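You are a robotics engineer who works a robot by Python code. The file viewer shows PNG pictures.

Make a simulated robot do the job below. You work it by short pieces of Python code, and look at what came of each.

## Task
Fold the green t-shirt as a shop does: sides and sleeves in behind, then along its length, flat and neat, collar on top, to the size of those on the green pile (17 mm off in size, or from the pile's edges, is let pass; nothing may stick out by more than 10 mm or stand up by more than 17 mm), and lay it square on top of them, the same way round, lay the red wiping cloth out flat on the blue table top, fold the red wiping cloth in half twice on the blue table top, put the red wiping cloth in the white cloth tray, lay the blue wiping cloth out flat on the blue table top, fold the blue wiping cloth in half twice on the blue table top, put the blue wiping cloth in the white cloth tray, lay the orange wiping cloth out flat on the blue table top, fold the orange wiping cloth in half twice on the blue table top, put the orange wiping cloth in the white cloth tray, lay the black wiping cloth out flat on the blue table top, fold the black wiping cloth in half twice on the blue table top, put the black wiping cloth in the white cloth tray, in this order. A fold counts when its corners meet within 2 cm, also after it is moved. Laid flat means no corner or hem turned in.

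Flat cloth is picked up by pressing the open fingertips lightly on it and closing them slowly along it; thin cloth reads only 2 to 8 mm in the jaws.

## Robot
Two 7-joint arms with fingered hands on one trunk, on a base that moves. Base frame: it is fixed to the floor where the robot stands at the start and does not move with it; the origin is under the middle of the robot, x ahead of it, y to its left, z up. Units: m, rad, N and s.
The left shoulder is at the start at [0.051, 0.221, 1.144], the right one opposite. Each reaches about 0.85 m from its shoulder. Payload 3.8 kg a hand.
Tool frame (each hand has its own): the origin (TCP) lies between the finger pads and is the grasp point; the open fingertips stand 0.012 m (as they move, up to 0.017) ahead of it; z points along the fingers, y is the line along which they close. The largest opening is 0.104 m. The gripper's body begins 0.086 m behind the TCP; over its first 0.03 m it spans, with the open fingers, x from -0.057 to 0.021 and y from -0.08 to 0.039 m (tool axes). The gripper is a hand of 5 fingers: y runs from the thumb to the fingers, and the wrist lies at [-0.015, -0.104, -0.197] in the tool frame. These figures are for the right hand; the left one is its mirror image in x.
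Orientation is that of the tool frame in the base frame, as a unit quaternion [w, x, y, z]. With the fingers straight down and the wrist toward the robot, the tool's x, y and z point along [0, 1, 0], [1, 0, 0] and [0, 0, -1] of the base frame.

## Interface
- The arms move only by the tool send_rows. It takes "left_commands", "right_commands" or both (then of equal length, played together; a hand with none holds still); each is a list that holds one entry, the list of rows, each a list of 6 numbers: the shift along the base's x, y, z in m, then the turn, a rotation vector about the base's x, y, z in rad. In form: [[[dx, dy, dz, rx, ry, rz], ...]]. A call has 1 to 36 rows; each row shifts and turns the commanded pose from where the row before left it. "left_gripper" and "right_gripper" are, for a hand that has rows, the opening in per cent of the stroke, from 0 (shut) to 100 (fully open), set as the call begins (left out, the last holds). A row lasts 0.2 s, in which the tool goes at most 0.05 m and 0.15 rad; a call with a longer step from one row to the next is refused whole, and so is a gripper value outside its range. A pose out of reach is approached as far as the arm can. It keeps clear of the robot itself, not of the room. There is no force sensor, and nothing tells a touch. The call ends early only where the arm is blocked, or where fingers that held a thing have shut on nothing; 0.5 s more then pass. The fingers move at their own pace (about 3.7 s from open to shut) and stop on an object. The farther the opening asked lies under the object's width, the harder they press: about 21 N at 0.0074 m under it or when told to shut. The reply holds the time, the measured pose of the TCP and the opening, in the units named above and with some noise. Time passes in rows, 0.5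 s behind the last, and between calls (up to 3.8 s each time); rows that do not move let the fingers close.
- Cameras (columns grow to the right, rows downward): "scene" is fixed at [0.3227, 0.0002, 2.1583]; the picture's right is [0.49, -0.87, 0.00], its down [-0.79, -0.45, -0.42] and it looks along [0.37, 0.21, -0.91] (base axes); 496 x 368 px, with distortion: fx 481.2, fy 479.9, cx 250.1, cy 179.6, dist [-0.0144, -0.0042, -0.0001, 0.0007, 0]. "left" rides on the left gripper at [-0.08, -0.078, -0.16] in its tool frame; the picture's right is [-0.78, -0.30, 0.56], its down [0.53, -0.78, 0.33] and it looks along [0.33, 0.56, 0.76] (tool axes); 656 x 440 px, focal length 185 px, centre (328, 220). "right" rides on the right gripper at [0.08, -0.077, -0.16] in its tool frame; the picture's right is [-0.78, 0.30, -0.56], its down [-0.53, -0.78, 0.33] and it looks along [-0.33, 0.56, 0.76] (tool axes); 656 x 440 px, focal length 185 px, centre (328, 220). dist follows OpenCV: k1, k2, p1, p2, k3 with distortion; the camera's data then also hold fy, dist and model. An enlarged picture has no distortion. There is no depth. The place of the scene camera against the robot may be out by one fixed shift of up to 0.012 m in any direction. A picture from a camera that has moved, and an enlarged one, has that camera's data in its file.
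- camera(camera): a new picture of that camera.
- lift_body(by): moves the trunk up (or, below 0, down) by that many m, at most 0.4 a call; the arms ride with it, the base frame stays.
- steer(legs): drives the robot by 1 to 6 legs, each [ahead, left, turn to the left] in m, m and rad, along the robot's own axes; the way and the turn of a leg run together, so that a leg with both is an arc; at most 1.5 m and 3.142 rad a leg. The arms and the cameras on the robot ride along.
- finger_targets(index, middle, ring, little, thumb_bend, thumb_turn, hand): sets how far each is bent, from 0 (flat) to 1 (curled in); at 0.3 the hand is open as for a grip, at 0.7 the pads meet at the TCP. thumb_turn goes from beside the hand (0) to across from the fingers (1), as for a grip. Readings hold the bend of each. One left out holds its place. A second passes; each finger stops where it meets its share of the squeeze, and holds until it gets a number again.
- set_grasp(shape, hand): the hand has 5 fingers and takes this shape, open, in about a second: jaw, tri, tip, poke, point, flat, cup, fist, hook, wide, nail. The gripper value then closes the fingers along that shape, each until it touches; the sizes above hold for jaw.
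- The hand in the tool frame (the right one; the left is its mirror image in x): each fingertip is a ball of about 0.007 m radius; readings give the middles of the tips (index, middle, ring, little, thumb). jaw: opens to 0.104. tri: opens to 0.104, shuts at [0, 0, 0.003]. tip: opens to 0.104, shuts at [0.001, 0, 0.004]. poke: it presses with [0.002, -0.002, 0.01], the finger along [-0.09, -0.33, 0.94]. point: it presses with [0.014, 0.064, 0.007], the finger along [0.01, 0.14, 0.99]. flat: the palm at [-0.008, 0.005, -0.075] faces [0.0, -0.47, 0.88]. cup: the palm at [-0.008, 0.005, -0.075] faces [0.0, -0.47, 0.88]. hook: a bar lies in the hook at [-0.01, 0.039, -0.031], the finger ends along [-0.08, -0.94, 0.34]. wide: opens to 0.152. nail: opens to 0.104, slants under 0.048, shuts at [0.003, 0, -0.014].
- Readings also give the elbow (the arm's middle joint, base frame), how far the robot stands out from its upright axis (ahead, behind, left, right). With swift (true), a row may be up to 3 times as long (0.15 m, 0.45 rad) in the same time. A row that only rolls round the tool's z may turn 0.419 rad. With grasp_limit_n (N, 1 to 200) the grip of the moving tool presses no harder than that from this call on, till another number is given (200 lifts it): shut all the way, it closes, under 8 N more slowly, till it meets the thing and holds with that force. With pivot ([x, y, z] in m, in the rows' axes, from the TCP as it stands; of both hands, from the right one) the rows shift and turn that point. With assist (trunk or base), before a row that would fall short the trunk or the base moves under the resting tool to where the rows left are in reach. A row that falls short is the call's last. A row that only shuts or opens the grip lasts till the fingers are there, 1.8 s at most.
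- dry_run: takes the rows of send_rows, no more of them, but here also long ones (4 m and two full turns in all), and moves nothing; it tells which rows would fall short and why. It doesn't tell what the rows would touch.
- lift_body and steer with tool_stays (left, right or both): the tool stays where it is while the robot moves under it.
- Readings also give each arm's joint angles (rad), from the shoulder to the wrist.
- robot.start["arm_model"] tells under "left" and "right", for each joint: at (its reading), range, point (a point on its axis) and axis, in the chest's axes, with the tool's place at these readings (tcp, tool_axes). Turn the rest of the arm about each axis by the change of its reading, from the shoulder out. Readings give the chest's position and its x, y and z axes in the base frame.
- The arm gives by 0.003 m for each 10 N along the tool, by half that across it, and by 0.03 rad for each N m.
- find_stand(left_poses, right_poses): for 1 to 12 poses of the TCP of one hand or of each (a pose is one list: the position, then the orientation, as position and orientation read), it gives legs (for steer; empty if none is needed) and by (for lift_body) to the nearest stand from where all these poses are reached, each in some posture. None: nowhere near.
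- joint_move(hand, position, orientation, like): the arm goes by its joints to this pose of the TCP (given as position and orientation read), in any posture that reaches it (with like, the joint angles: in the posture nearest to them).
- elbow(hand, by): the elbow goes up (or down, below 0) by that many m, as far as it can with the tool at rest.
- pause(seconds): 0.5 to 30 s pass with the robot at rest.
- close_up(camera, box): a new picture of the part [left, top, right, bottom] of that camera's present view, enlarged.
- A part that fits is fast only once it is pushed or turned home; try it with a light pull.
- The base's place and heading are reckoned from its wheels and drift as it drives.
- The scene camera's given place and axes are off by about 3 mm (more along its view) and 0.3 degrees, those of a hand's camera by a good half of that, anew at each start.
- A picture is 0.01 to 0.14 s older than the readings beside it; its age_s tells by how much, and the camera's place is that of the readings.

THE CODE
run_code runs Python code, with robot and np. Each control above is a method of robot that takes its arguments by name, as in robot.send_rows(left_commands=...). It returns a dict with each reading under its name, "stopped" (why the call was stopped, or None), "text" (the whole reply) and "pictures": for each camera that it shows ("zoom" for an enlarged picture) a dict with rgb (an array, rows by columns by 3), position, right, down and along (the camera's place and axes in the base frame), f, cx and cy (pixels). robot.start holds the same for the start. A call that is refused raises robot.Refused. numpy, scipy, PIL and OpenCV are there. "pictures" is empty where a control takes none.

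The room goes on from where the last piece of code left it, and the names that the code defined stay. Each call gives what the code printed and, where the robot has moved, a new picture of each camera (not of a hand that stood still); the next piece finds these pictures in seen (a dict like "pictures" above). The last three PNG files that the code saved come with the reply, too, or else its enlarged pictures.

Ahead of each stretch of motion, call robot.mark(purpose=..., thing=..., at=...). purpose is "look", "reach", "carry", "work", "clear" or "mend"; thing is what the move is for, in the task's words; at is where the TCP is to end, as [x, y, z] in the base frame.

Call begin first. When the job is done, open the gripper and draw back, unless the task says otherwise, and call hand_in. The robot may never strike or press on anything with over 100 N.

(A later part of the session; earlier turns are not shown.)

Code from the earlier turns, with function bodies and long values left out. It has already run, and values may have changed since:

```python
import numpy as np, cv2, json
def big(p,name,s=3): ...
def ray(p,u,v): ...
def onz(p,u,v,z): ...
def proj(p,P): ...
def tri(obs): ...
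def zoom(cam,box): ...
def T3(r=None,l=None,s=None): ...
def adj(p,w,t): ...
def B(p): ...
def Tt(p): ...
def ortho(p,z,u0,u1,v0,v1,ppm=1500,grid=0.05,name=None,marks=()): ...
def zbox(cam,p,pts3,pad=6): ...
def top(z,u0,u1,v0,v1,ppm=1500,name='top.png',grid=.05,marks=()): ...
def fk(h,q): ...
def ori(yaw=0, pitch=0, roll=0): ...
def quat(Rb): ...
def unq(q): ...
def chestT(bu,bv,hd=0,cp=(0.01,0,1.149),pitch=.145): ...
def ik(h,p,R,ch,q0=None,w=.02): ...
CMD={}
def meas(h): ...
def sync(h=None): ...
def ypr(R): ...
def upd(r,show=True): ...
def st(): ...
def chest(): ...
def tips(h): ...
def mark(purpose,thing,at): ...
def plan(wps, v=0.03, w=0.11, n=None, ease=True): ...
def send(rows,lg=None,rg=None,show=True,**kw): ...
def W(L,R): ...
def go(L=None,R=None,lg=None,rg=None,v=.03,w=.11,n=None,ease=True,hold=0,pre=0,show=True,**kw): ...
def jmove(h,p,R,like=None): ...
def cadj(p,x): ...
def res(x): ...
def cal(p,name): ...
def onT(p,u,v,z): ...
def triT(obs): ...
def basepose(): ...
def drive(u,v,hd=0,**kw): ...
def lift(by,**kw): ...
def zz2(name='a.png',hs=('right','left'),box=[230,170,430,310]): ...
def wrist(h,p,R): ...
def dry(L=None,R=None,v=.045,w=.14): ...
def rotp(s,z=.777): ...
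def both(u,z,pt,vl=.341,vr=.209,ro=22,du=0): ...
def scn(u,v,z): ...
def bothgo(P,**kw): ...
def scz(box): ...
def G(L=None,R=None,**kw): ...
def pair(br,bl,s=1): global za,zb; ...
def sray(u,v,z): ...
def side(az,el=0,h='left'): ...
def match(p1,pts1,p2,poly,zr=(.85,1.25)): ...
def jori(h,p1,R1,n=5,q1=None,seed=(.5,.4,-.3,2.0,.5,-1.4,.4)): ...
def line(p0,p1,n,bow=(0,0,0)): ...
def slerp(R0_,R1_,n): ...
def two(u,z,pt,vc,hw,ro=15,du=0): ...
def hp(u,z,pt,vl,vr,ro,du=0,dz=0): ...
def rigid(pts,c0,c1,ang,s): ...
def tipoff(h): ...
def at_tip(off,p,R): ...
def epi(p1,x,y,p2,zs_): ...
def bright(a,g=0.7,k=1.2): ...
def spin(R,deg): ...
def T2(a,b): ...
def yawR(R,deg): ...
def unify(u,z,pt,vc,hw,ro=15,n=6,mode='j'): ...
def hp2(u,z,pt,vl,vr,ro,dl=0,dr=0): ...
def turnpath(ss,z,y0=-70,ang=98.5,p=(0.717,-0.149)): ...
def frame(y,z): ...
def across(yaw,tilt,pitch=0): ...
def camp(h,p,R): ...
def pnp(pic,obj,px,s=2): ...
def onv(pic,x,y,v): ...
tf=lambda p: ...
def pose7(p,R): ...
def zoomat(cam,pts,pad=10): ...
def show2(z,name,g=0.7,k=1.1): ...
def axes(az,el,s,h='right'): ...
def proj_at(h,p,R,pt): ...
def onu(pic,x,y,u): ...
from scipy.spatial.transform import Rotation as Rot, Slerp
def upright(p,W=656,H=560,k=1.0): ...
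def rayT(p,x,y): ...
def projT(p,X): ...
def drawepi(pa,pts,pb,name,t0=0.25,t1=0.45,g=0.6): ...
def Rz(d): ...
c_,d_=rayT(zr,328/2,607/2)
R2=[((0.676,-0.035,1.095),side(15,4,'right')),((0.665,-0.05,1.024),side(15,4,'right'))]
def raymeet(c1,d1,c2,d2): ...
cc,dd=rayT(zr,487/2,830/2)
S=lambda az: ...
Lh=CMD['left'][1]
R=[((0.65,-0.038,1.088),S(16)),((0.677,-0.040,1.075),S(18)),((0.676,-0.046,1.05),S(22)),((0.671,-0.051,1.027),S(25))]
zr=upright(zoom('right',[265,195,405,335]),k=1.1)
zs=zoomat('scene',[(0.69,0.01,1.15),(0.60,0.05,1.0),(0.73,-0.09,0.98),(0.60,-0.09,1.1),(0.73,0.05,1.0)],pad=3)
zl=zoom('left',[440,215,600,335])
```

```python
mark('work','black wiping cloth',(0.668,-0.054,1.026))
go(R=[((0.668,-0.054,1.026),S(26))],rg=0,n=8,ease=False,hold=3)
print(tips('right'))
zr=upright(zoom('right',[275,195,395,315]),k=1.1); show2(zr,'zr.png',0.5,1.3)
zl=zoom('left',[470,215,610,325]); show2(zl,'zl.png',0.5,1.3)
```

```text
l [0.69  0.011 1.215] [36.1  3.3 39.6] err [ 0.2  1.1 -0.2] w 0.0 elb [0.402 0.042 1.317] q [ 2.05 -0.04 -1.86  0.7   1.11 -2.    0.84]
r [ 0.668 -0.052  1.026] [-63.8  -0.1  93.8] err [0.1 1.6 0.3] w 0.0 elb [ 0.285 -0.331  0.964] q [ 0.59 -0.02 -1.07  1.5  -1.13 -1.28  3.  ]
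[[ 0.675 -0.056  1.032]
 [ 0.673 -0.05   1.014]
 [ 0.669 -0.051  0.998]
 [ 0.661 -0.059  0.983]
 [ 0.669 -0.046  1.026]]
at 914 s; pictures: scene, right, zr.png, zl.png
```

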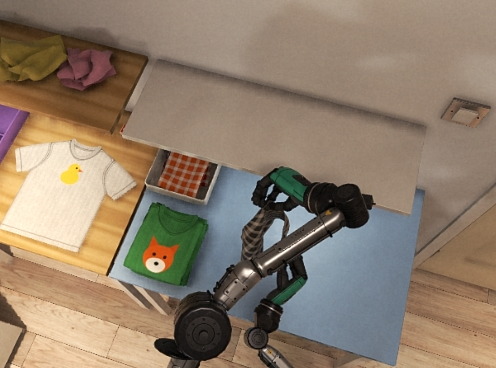

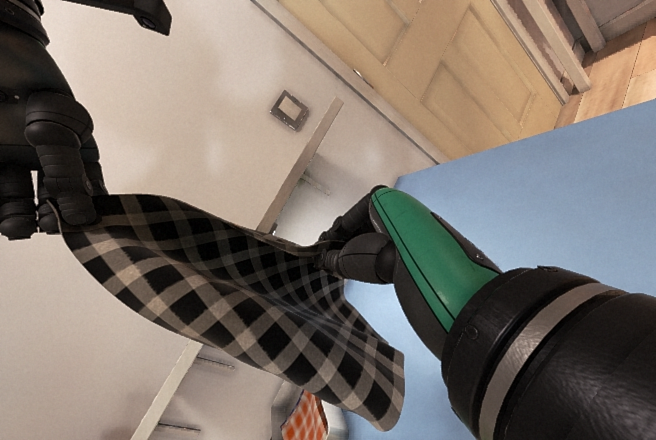

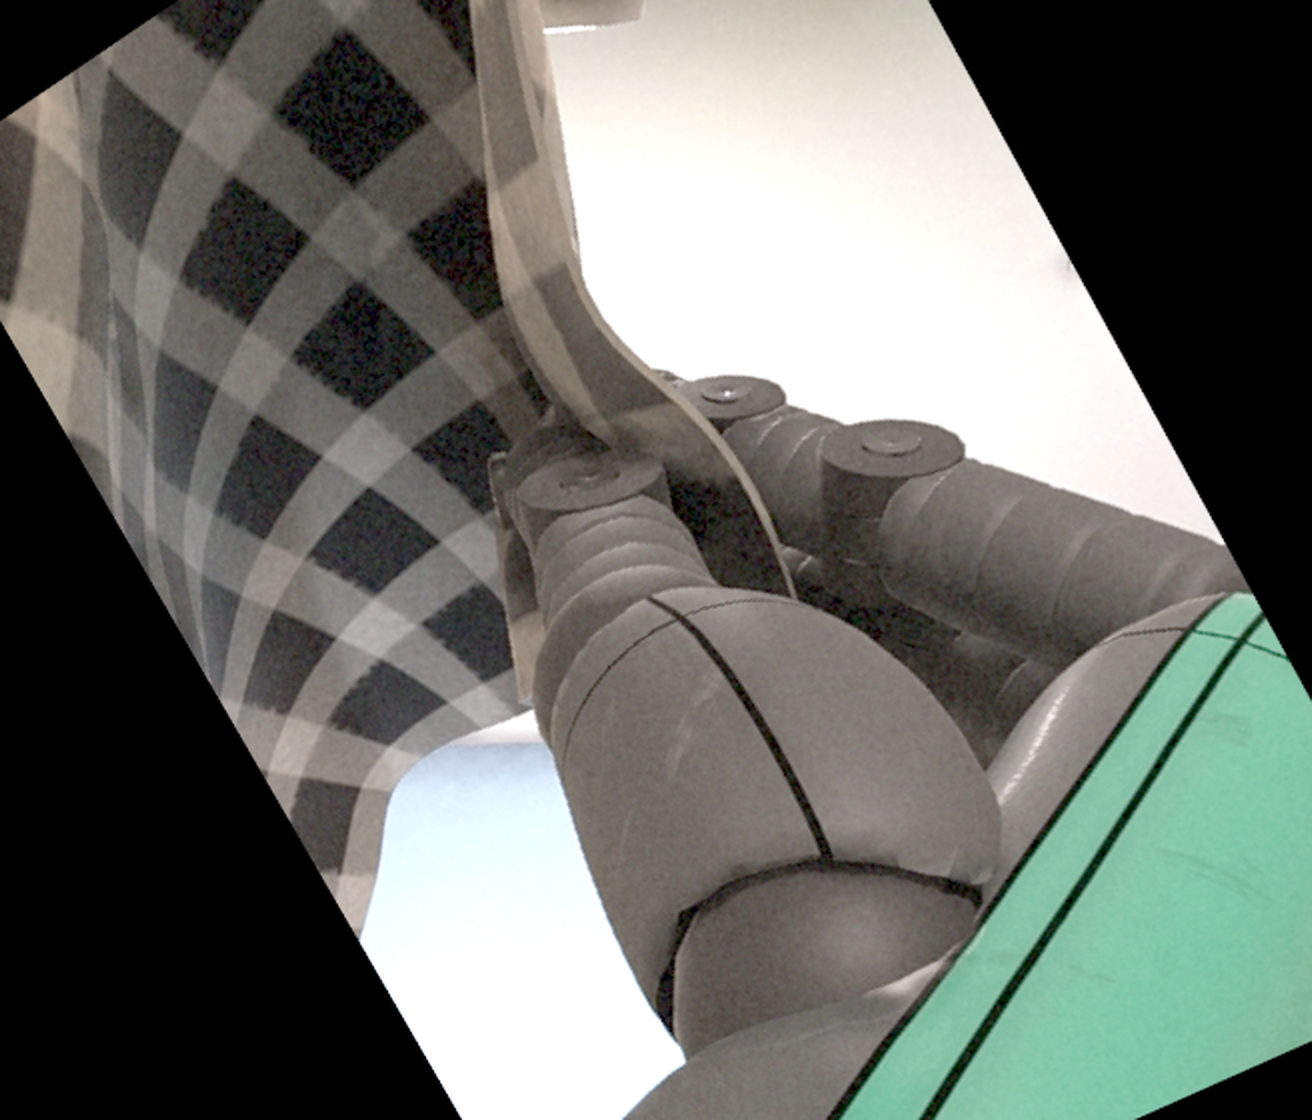

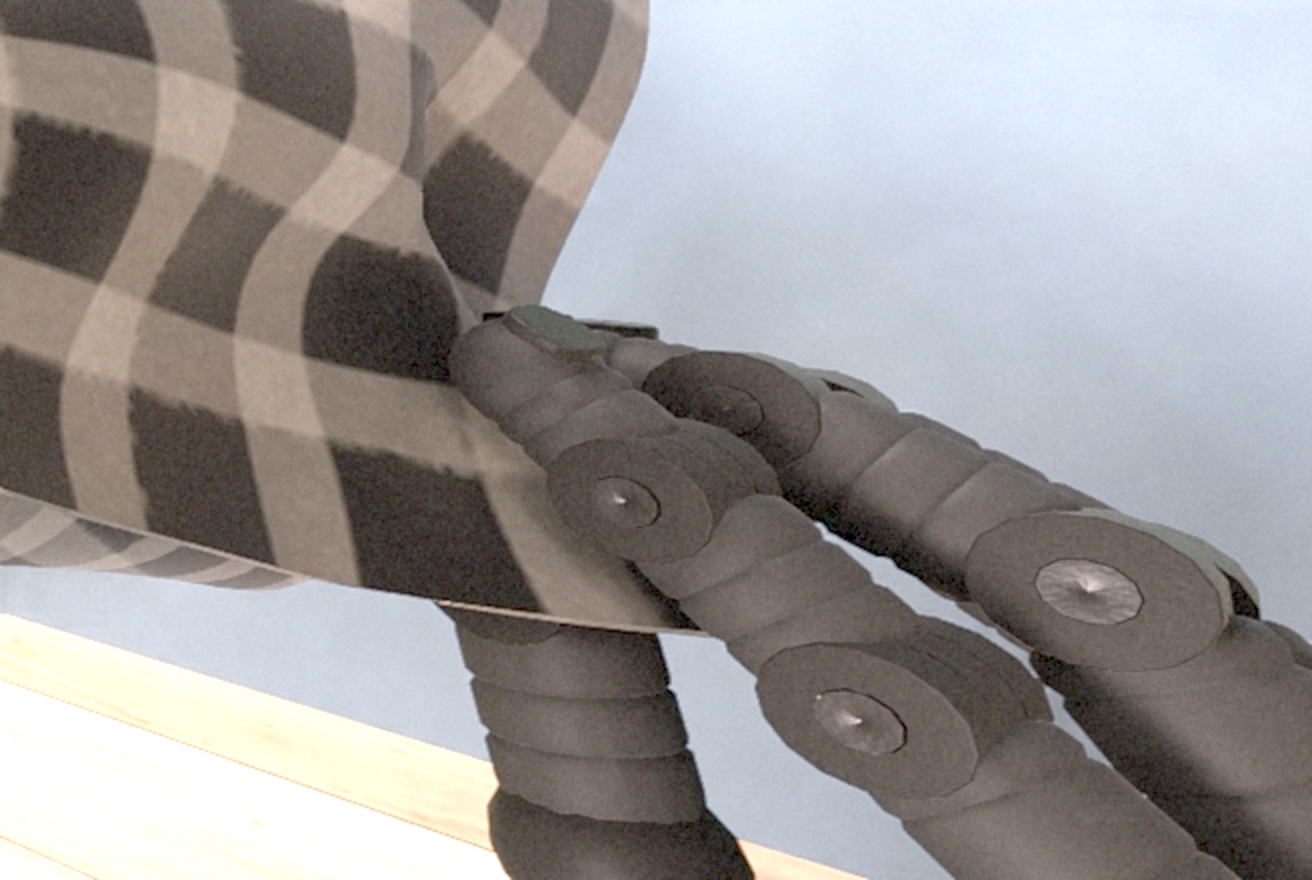

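```python
pl0=np.array(CMD['left'][0]); pr0=np.array(CMD['right'][0])
print(pl0,pr0,np.abs(Rz(-64)@ori(0,0,94)-CMD['right'][1]).max())
def spread(n=6,uf=0.60,zf=1.11,vcf=-0.135,hwf=0.095):
    Lq=[];Rq=[]
    m0=(pl0+pr0)/2; m1=np.array([uf,vcf,zf]); e0=pl0-pr0; l0=np.linalg.norm(e0); e0=e0/l0; e1=np.array([0,1.0,0]); om=np.arccos(e0@e1)
    sL=Slerp([0,1],Rot.from_matrix([CMD['left'][1],ori(0,20,-15)])); sR=Slerp([0,1],Rot.from_matrix([CMD['right'][1],ori(0,20,15)]))
    for s_ in np.linspace(0,1,n+1)[1:]:
        e=(np.sin((1-s_)*om)*e0+np.sin(s_*om)*e1)/np.sin(om)
        ln=l0*(1-s_)+2*hwf*s_-0.012*np.sin(np.pi*s_)
        mm=m0*(1-s_)+m1*s_
        Lq.append((tuple(mm+e*ln/2),sL(s_).as_matrix())); Rq.append((tuple(mm-e*ln/2),sR(s_).as_matrix()))
    return Lq,Rq
L,R=spread()
for (a_,Ra_),(b_,Rb_) in zip(L,R):
    print(np.round(a_,3),np.round(b_,3),'wr',wrist('left',np.array(a_),Ra_),wrist('right',np.array(b_),Rb_),'cam',camp('left',np.array(a_),Ra_),camp('right',np.array(b_),Rb_))
print(dry(L,R))
```

```text
[0.69  0.01  1.215] [ 0.668 -0.054  1.026] 7.771561172376096e-16
[0.675 0.008 1.201] [ 0.656 -0.09   1.036] wr [ 0.618 -0.123  1.373] [ 0.434 -0.112  1.027] cam [ 0.676 -0.163  1.294] [ 0.48  -0.096  1.12 ]
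[0.661 0.003 1.186] [ 0.645 -0.123  1.048] wr [ 0.572 -0.094  1.366] [ 0.427 -0.169  1.065] cam [ 0.63  -0.152  1.3  ] [ 0.477 -0.128  1.148]
[ 0.646 -0.004  1.168] [ 0.633 -0.153  1.062] wr [ 0.53  -0.063  1.35 ] [ 0.424 -0.217  1.108] cam [ 0.585 -0.136  1.299] [ 0.474 -0.153  1.175]
[ 0.631 -0.014  1.15 ] [ 0.622 -0.181  1.077] wr [ 0.493 -0.031  1.325] [ 0.426 -0.254  1.155] cam [ 0.542 -0.117  1.29 ] [ 0.472 -0.172  1.202]
[ 0.615 -0.025  1.131] [ 0.611 -0.207  1.093] wr [ 0.462 -0.001  1.292] [ 0.431 -0.281  1.203] cam [ 0.502 -0.097  1.273] [ 0.47  -0.186  1.226]
[ 0.6  -0.04  1.11] [ 0.6  -0.23  1.11] wr [0.439 0.025 1.25 ] [ 0.439 -0.295  1.25 ] cam [ 0.467 -0.076  1.248] [ 0.467 -0.194  1.248]
dry ok
True
at 914 s; pictures: scene
```

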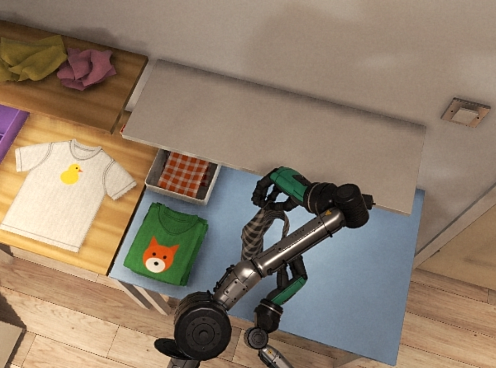

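```python
mark('carry','black wiping cloth',(0.60,-0.135,1.11))
G(L,R,v=0.014,w=0.08,hold=3)
zr=upright(zoom('right',[60,130,380,440]),k=0.9); show2(zr,'zr.png',0.5,1.3)
zl=upright(zoom('left',[280,130,600,440]),k=0.9); show2(zl,'zl.png',0.5,1.3)
```

```text
dry ok
l [ 0.6   -0.039  1.11 ] [  0.1  20.  -14.9] err [ 0.   1.1 -0.1] w 0.0 elb [0.295 0.323 1.24 ] q [ 1.83  1.07 -1.63  2.28  0.78 -1.08  1.5 ]
r [ 0.601 -0.229  1.111] [ 0.2 19.9 14.7] err [0.5 1.5 0.5] w 0.0 elb [ 0.315 -0.569  1.119] q [ 1.1   0.86 -0.86  2.26  0.63 -1.37  1.19]
at 920 s; pictures: scene, right, left, zr.png, zl.png
```

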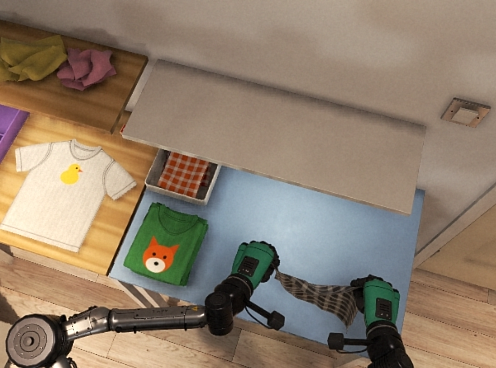

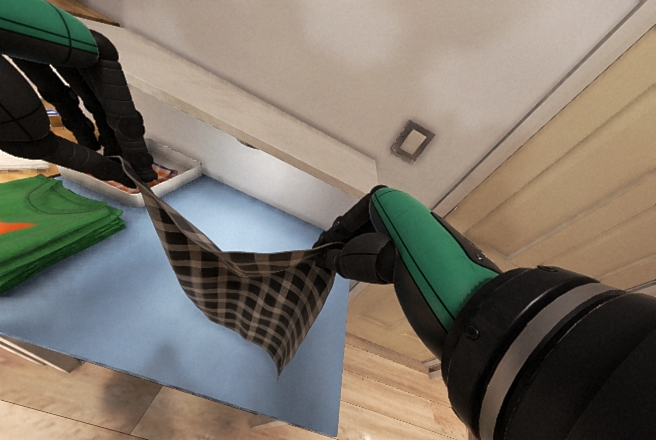

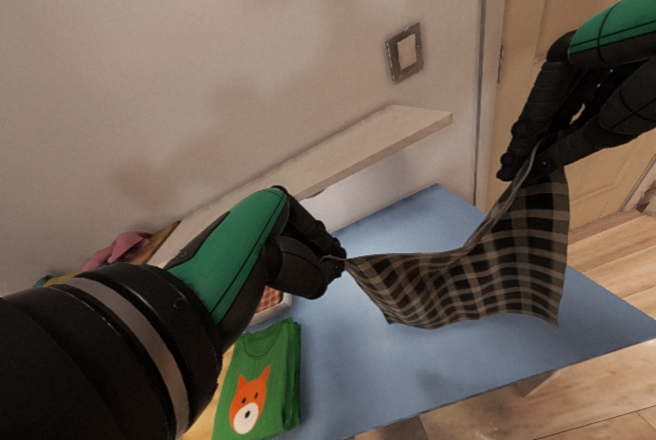

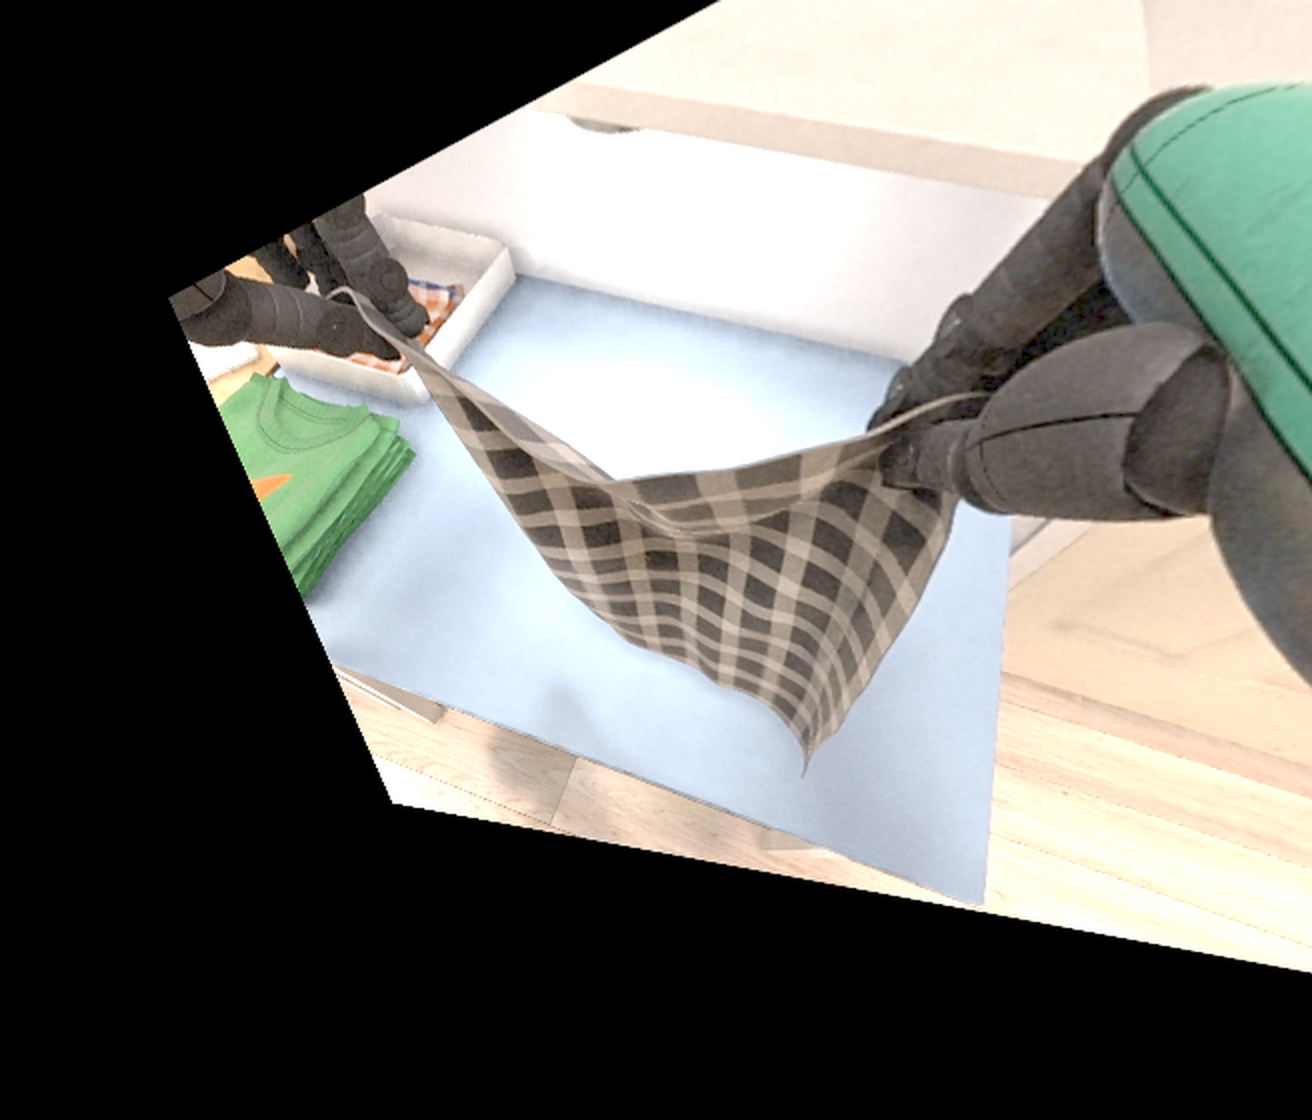

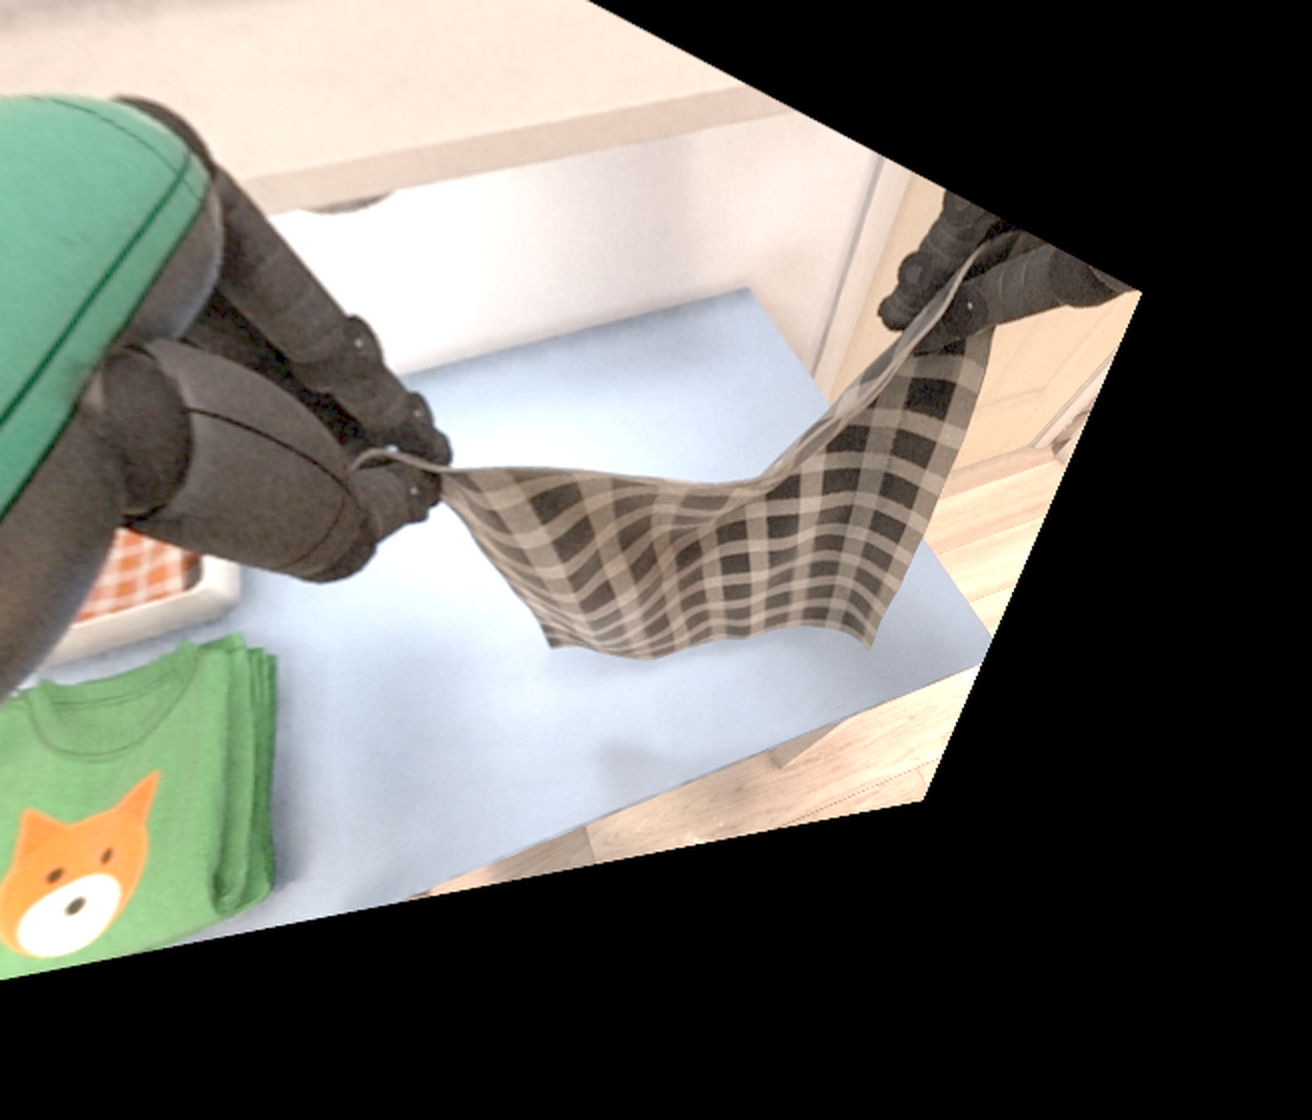

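```python
mark('carry','black wiping cloth',(0.466,-0.13,1.0))
drive(-0.035,-0.135)
lift(-0.11)
zr=upright(zoom('right',[100,130,380,420]),k=0.9); show2(zr,'zr.png',0.5,1.3)
zl=upright(zoom('left',[300,150,600,400]),k=0.9); show2(zl,'zl.png',0.5,1.3)
```

```text
l [ 0.467 -0.03   1.11 ] [  0.4  20.  -14.9] err [0. 0. 0.] w 0.0 elb [0.16 0.33 1.24] q [ 1.83  1.07 -1.63  2.28  0.78 -1.08  1.5 ]
r [ 0.468 -0.22   1.111] [ 0.5 20.  14.9] err [0. 0. 0.] w 0.0 elb [ 0.184 -0.562  1.119] q [ 1.09  0.87 -0.86  2.27  0.63 -1.36  1.19]
base [-0.038 -0.134  0.001] [0.53, 0.39, 0.53, 0.5]
l [ 0.466 -0.03   1.002] [  0.2  20.  -14.8] err [0. 0. 0.] w 0.0 elb [0.198 0.317 1.01 ] q [ 1.2   0.97 -0.8   2.4   0.69 -1.4   1.24]
r [ 0.467 -0.22   1.003] [ 0.5 19.9 15. ] err [0. 0. 0.] w 0.0 elb [ 0.215 -0.515  0.924] q [ 0.92  0.63 -0.52  2.39  0.51 -1.61  0.98]
[-0.006 -0.133  1.1  ] [ 0.979  0.002 -0.204] [-0.176, 0.281]
at 925 s; pictures: scene, right, left, zr.png, zl.png
```

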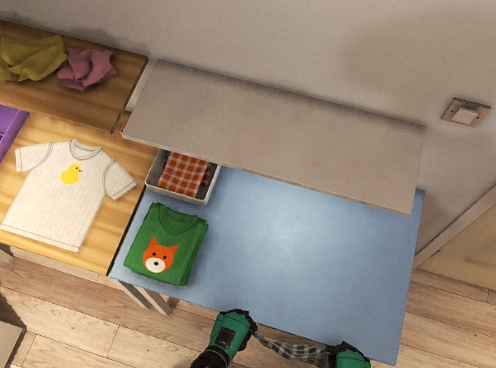

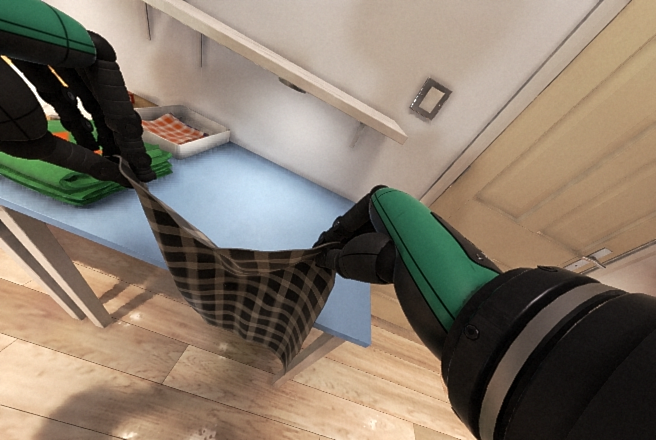

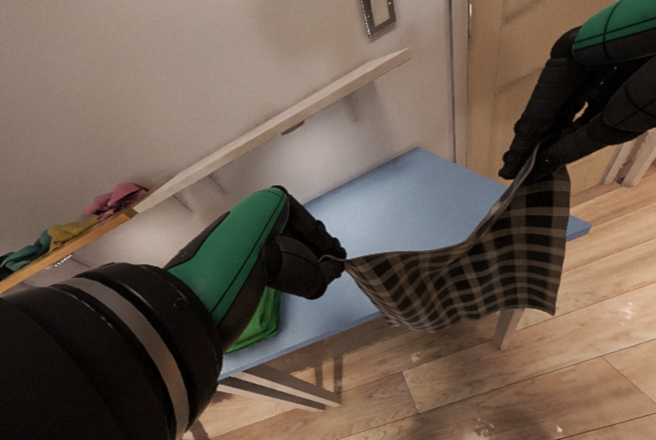

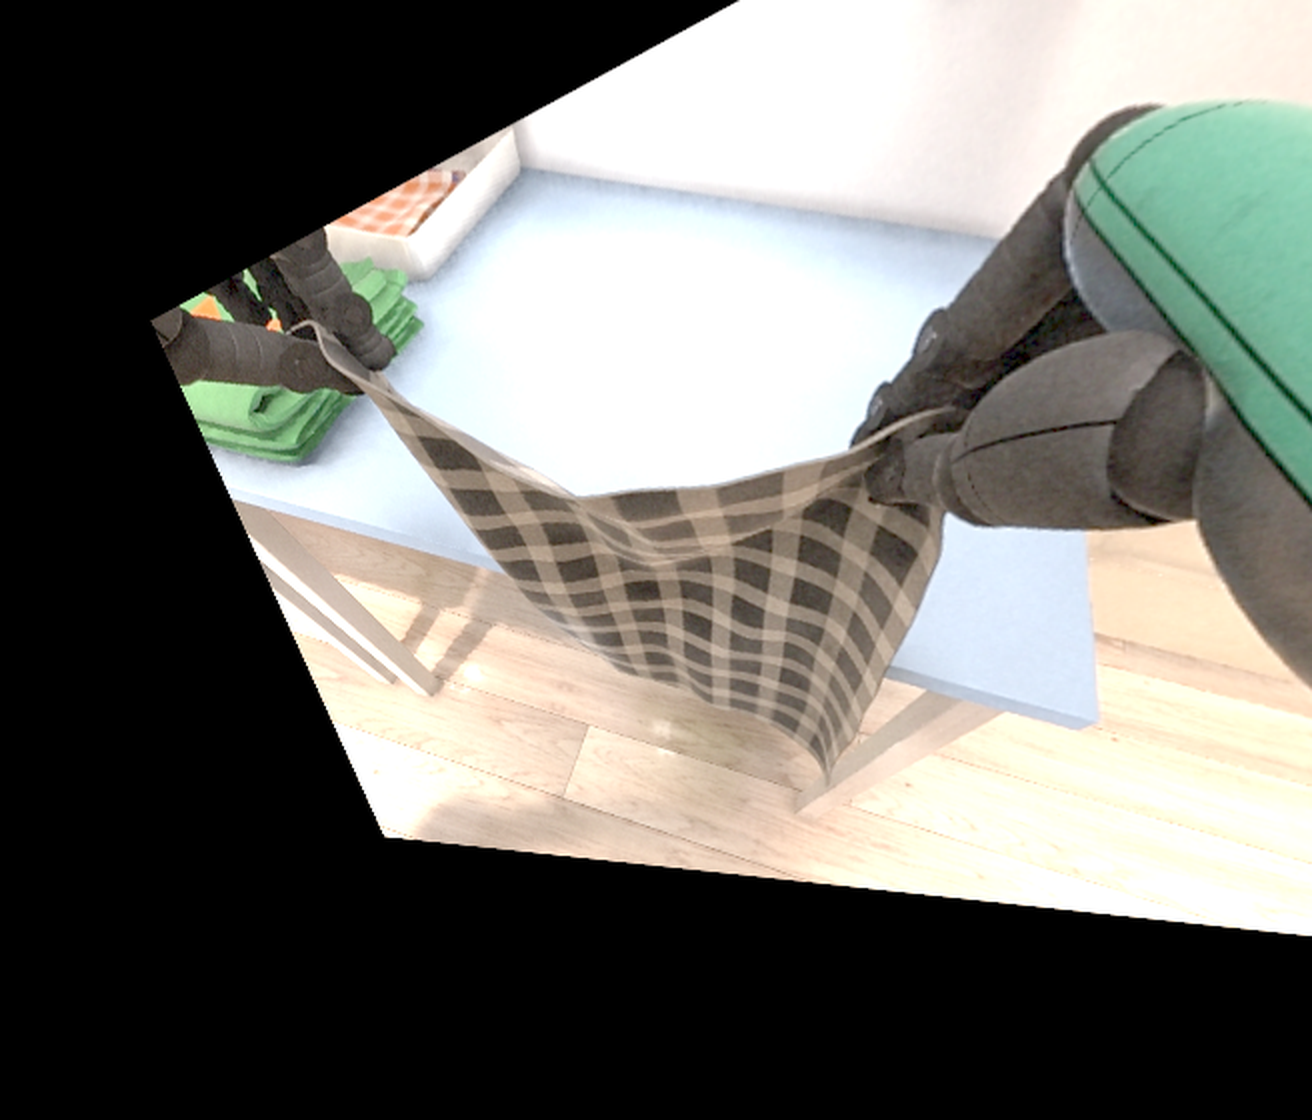

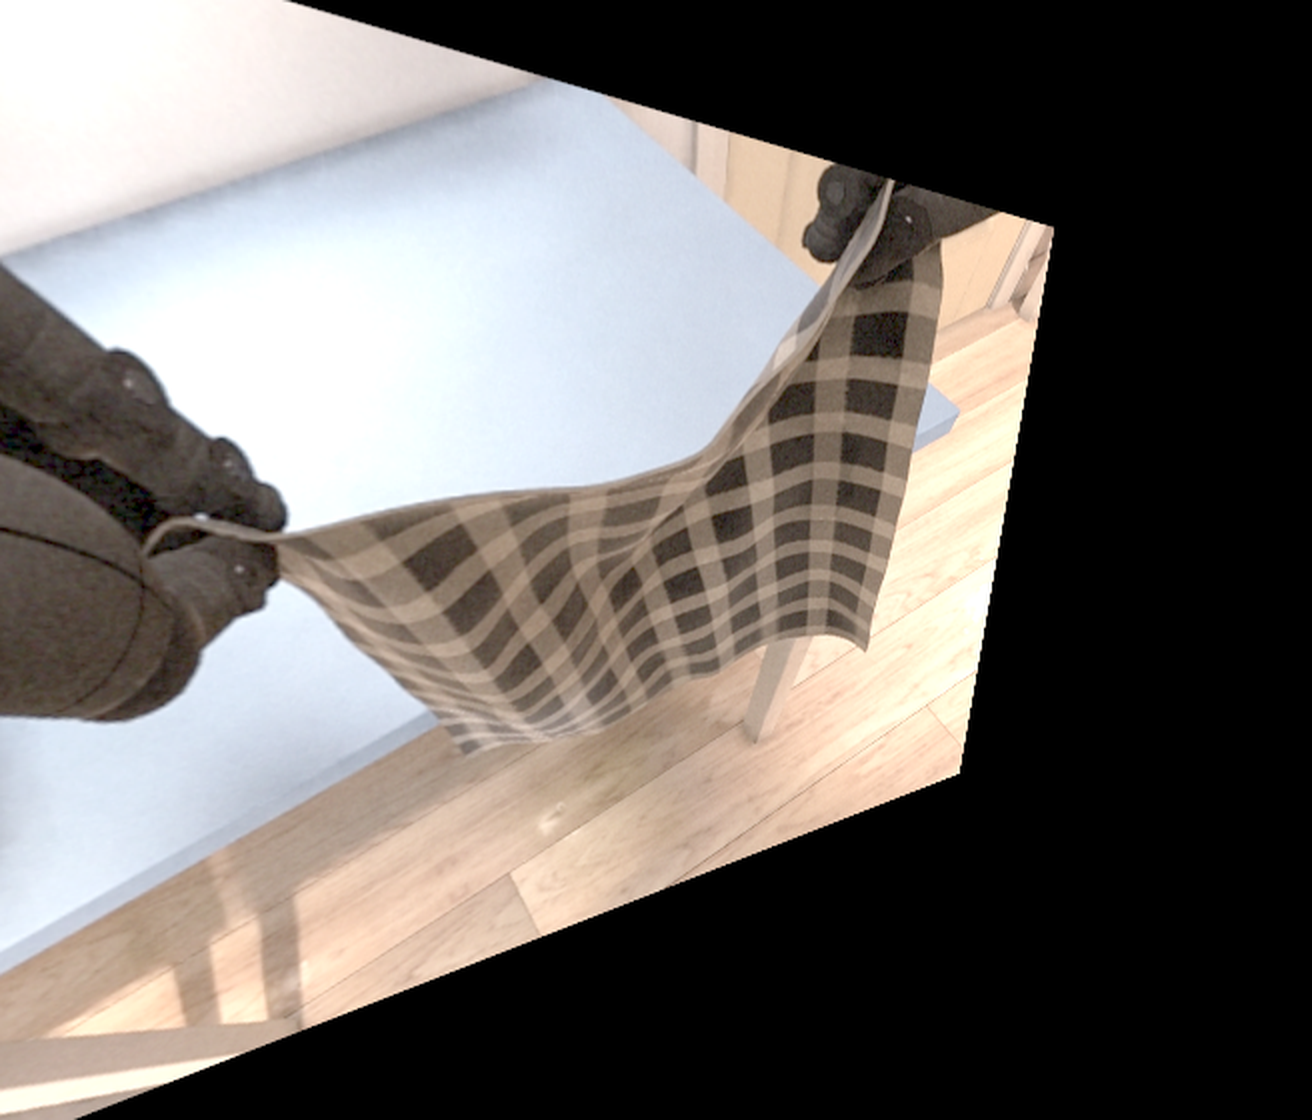

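```python
vl,vr=-0.024,-0.226
P=[hp2(.468,.90,10,vl-0.002,vr+0.002,14,0.0,0.0),hp2(.478,.835,3,vl,vr,13,0.003,-0.003),hp2(.525,.808,-3,vl,vr,13,0.006,-0.006),hp2(.585,.797,-10,vl,vr,13,0.007,-0.007)]
mark('work','black wiping cloth',(0.585,-0.125,0.797))
bothgo(P,v=0.014,w=0.07)
top(0.76,0.44,0.70,-0.30,0.05,2600,'top.png')
zr=upright(zoom('right',[20,130,380,440]),k=0.8); show2(zr,'zr.png',0.5,1.3)
zl=upright(zoom('left',[290,130,650,440]),k=0.8); show2(zl,'zl.png',0.5,1.3)
```

```text
dry ok
l [ 0.593 -0.025  0.796] [  0.3 -10.1 -12.9] err [ 0.7 -0.5 -1.3] w 0.0 elb [0.259 0.228 0.966] q [ 1.21  0.58 -1.01  1.47  0.9  -1.24  0.83]
r [ 0.578 -0.226  0.794] [-0.1 -9.7 12.8] err [ 0.3  0.1 -2.5] w 0.0 elb [ 0.241 -0.456  0.909] q [ 0.97  0.42 -0.68  1.54  0.64 -1.41  0.72]
at 931 s; pictures: scene, right, left, top.png, zr.png, zl.png
```

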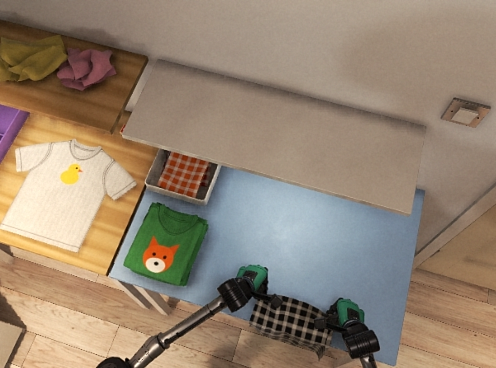

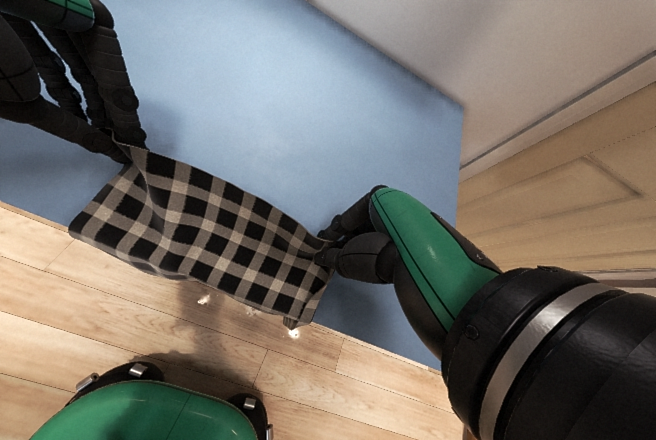

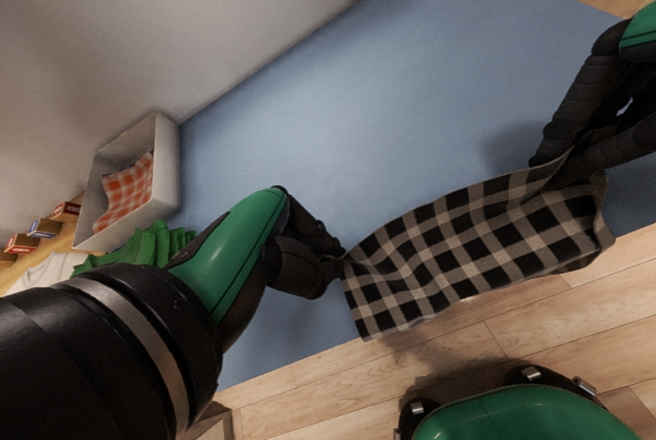

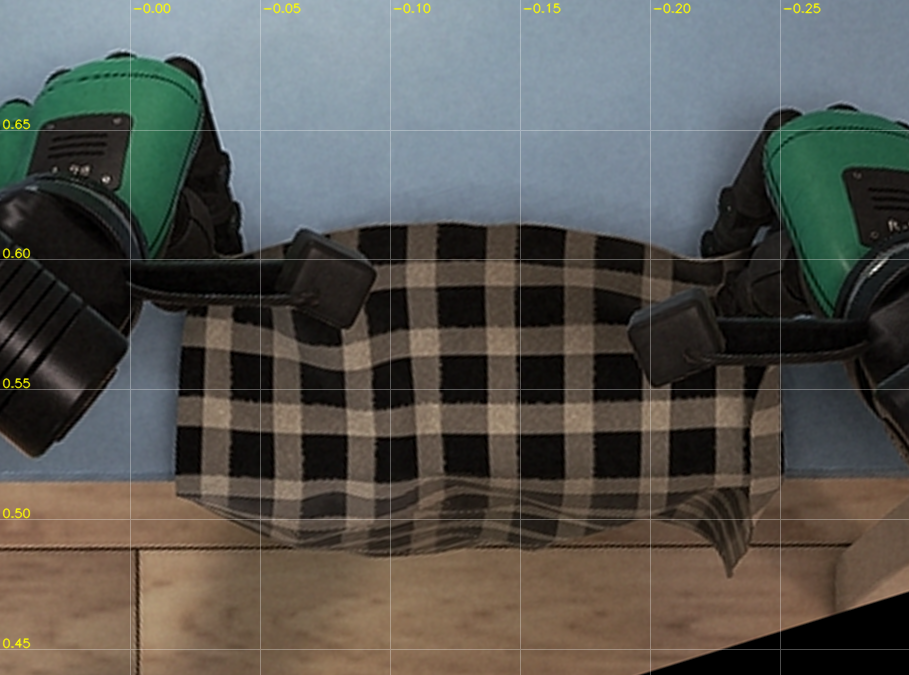

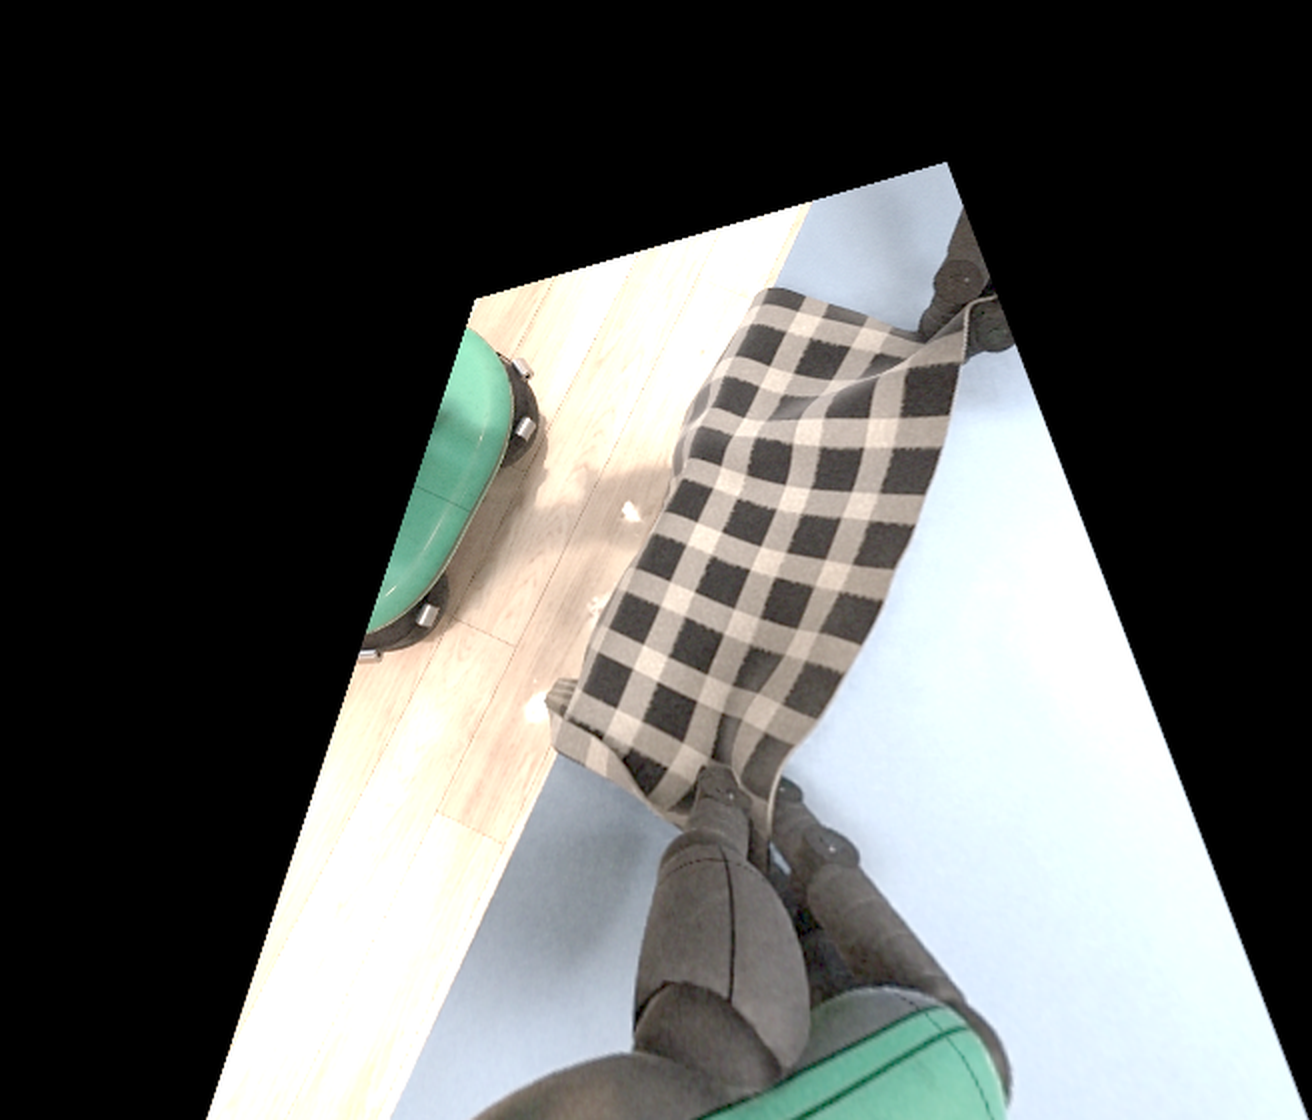

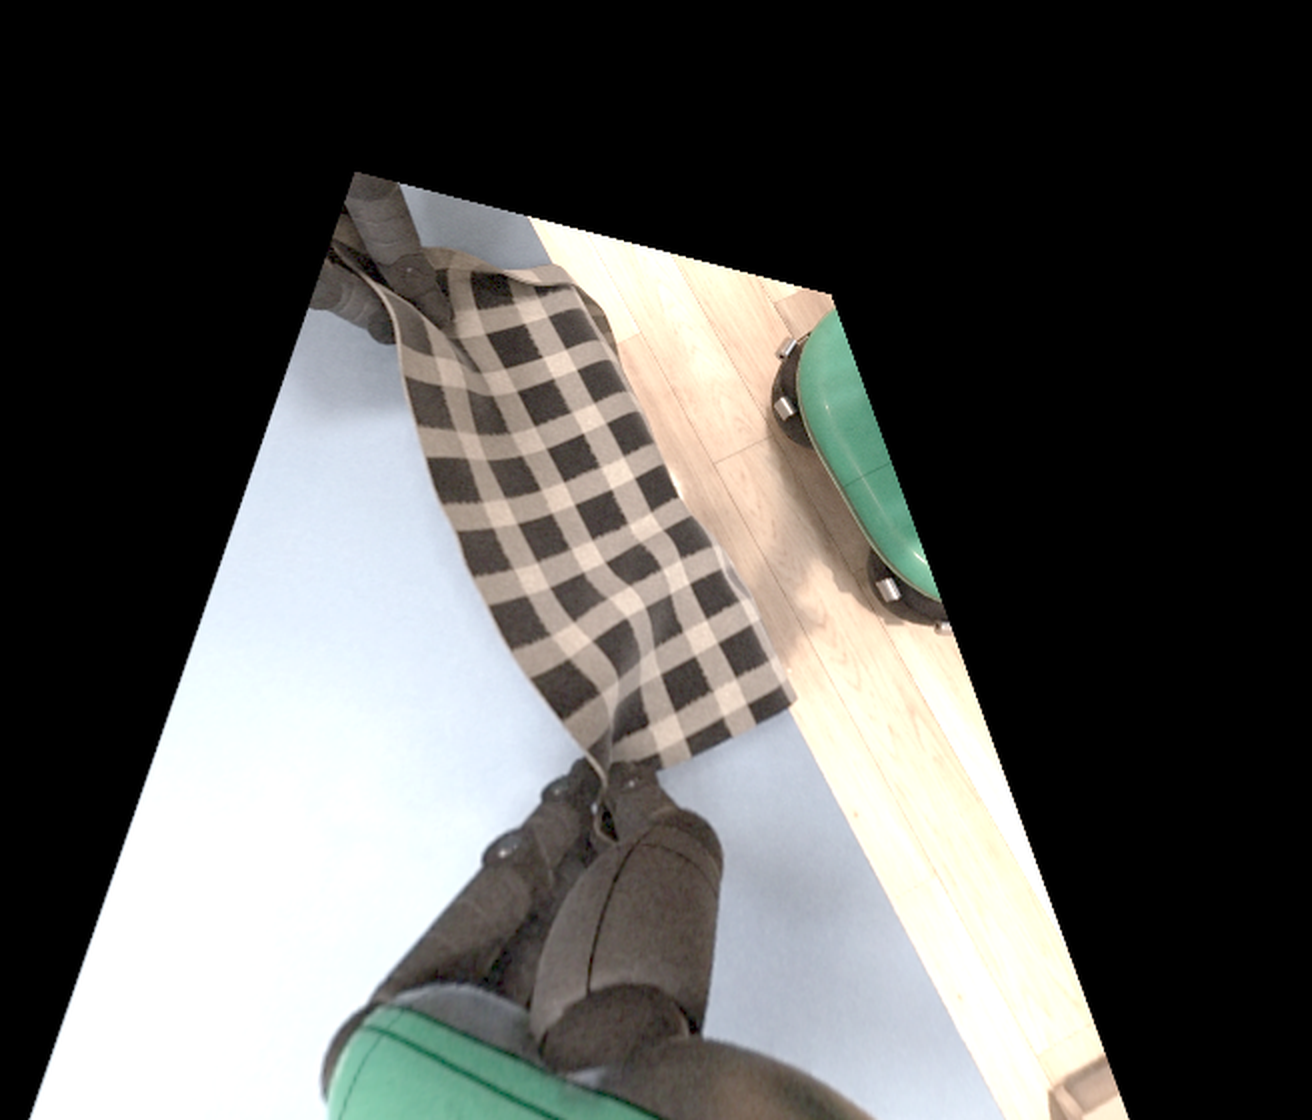

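```python
zr=zoom('right',[255,235,365,335]); show2(zr,'zr.png',0.5,1.3)
zs=zoomat('scene',[(0.58,-0.27,0.76),(0.58,-0.19,0.76),(0.46,-0.27,0.6),(0.46,-0.19,0.6)],pad=3); show2(zs,'zs.png',0.55,1.25)
print(tips('right'))
```

```text
[[ 0.585 -0.217  0.79 ]
 [ 0.578 -0.238  0.787]
 [ 0.577 -0.253  0.789]
 [ 0.581 -0.27   0.797]
 [ 0.576 -0.225  0.792]]
at 932 s; pictures: zr.png, zs.png
```

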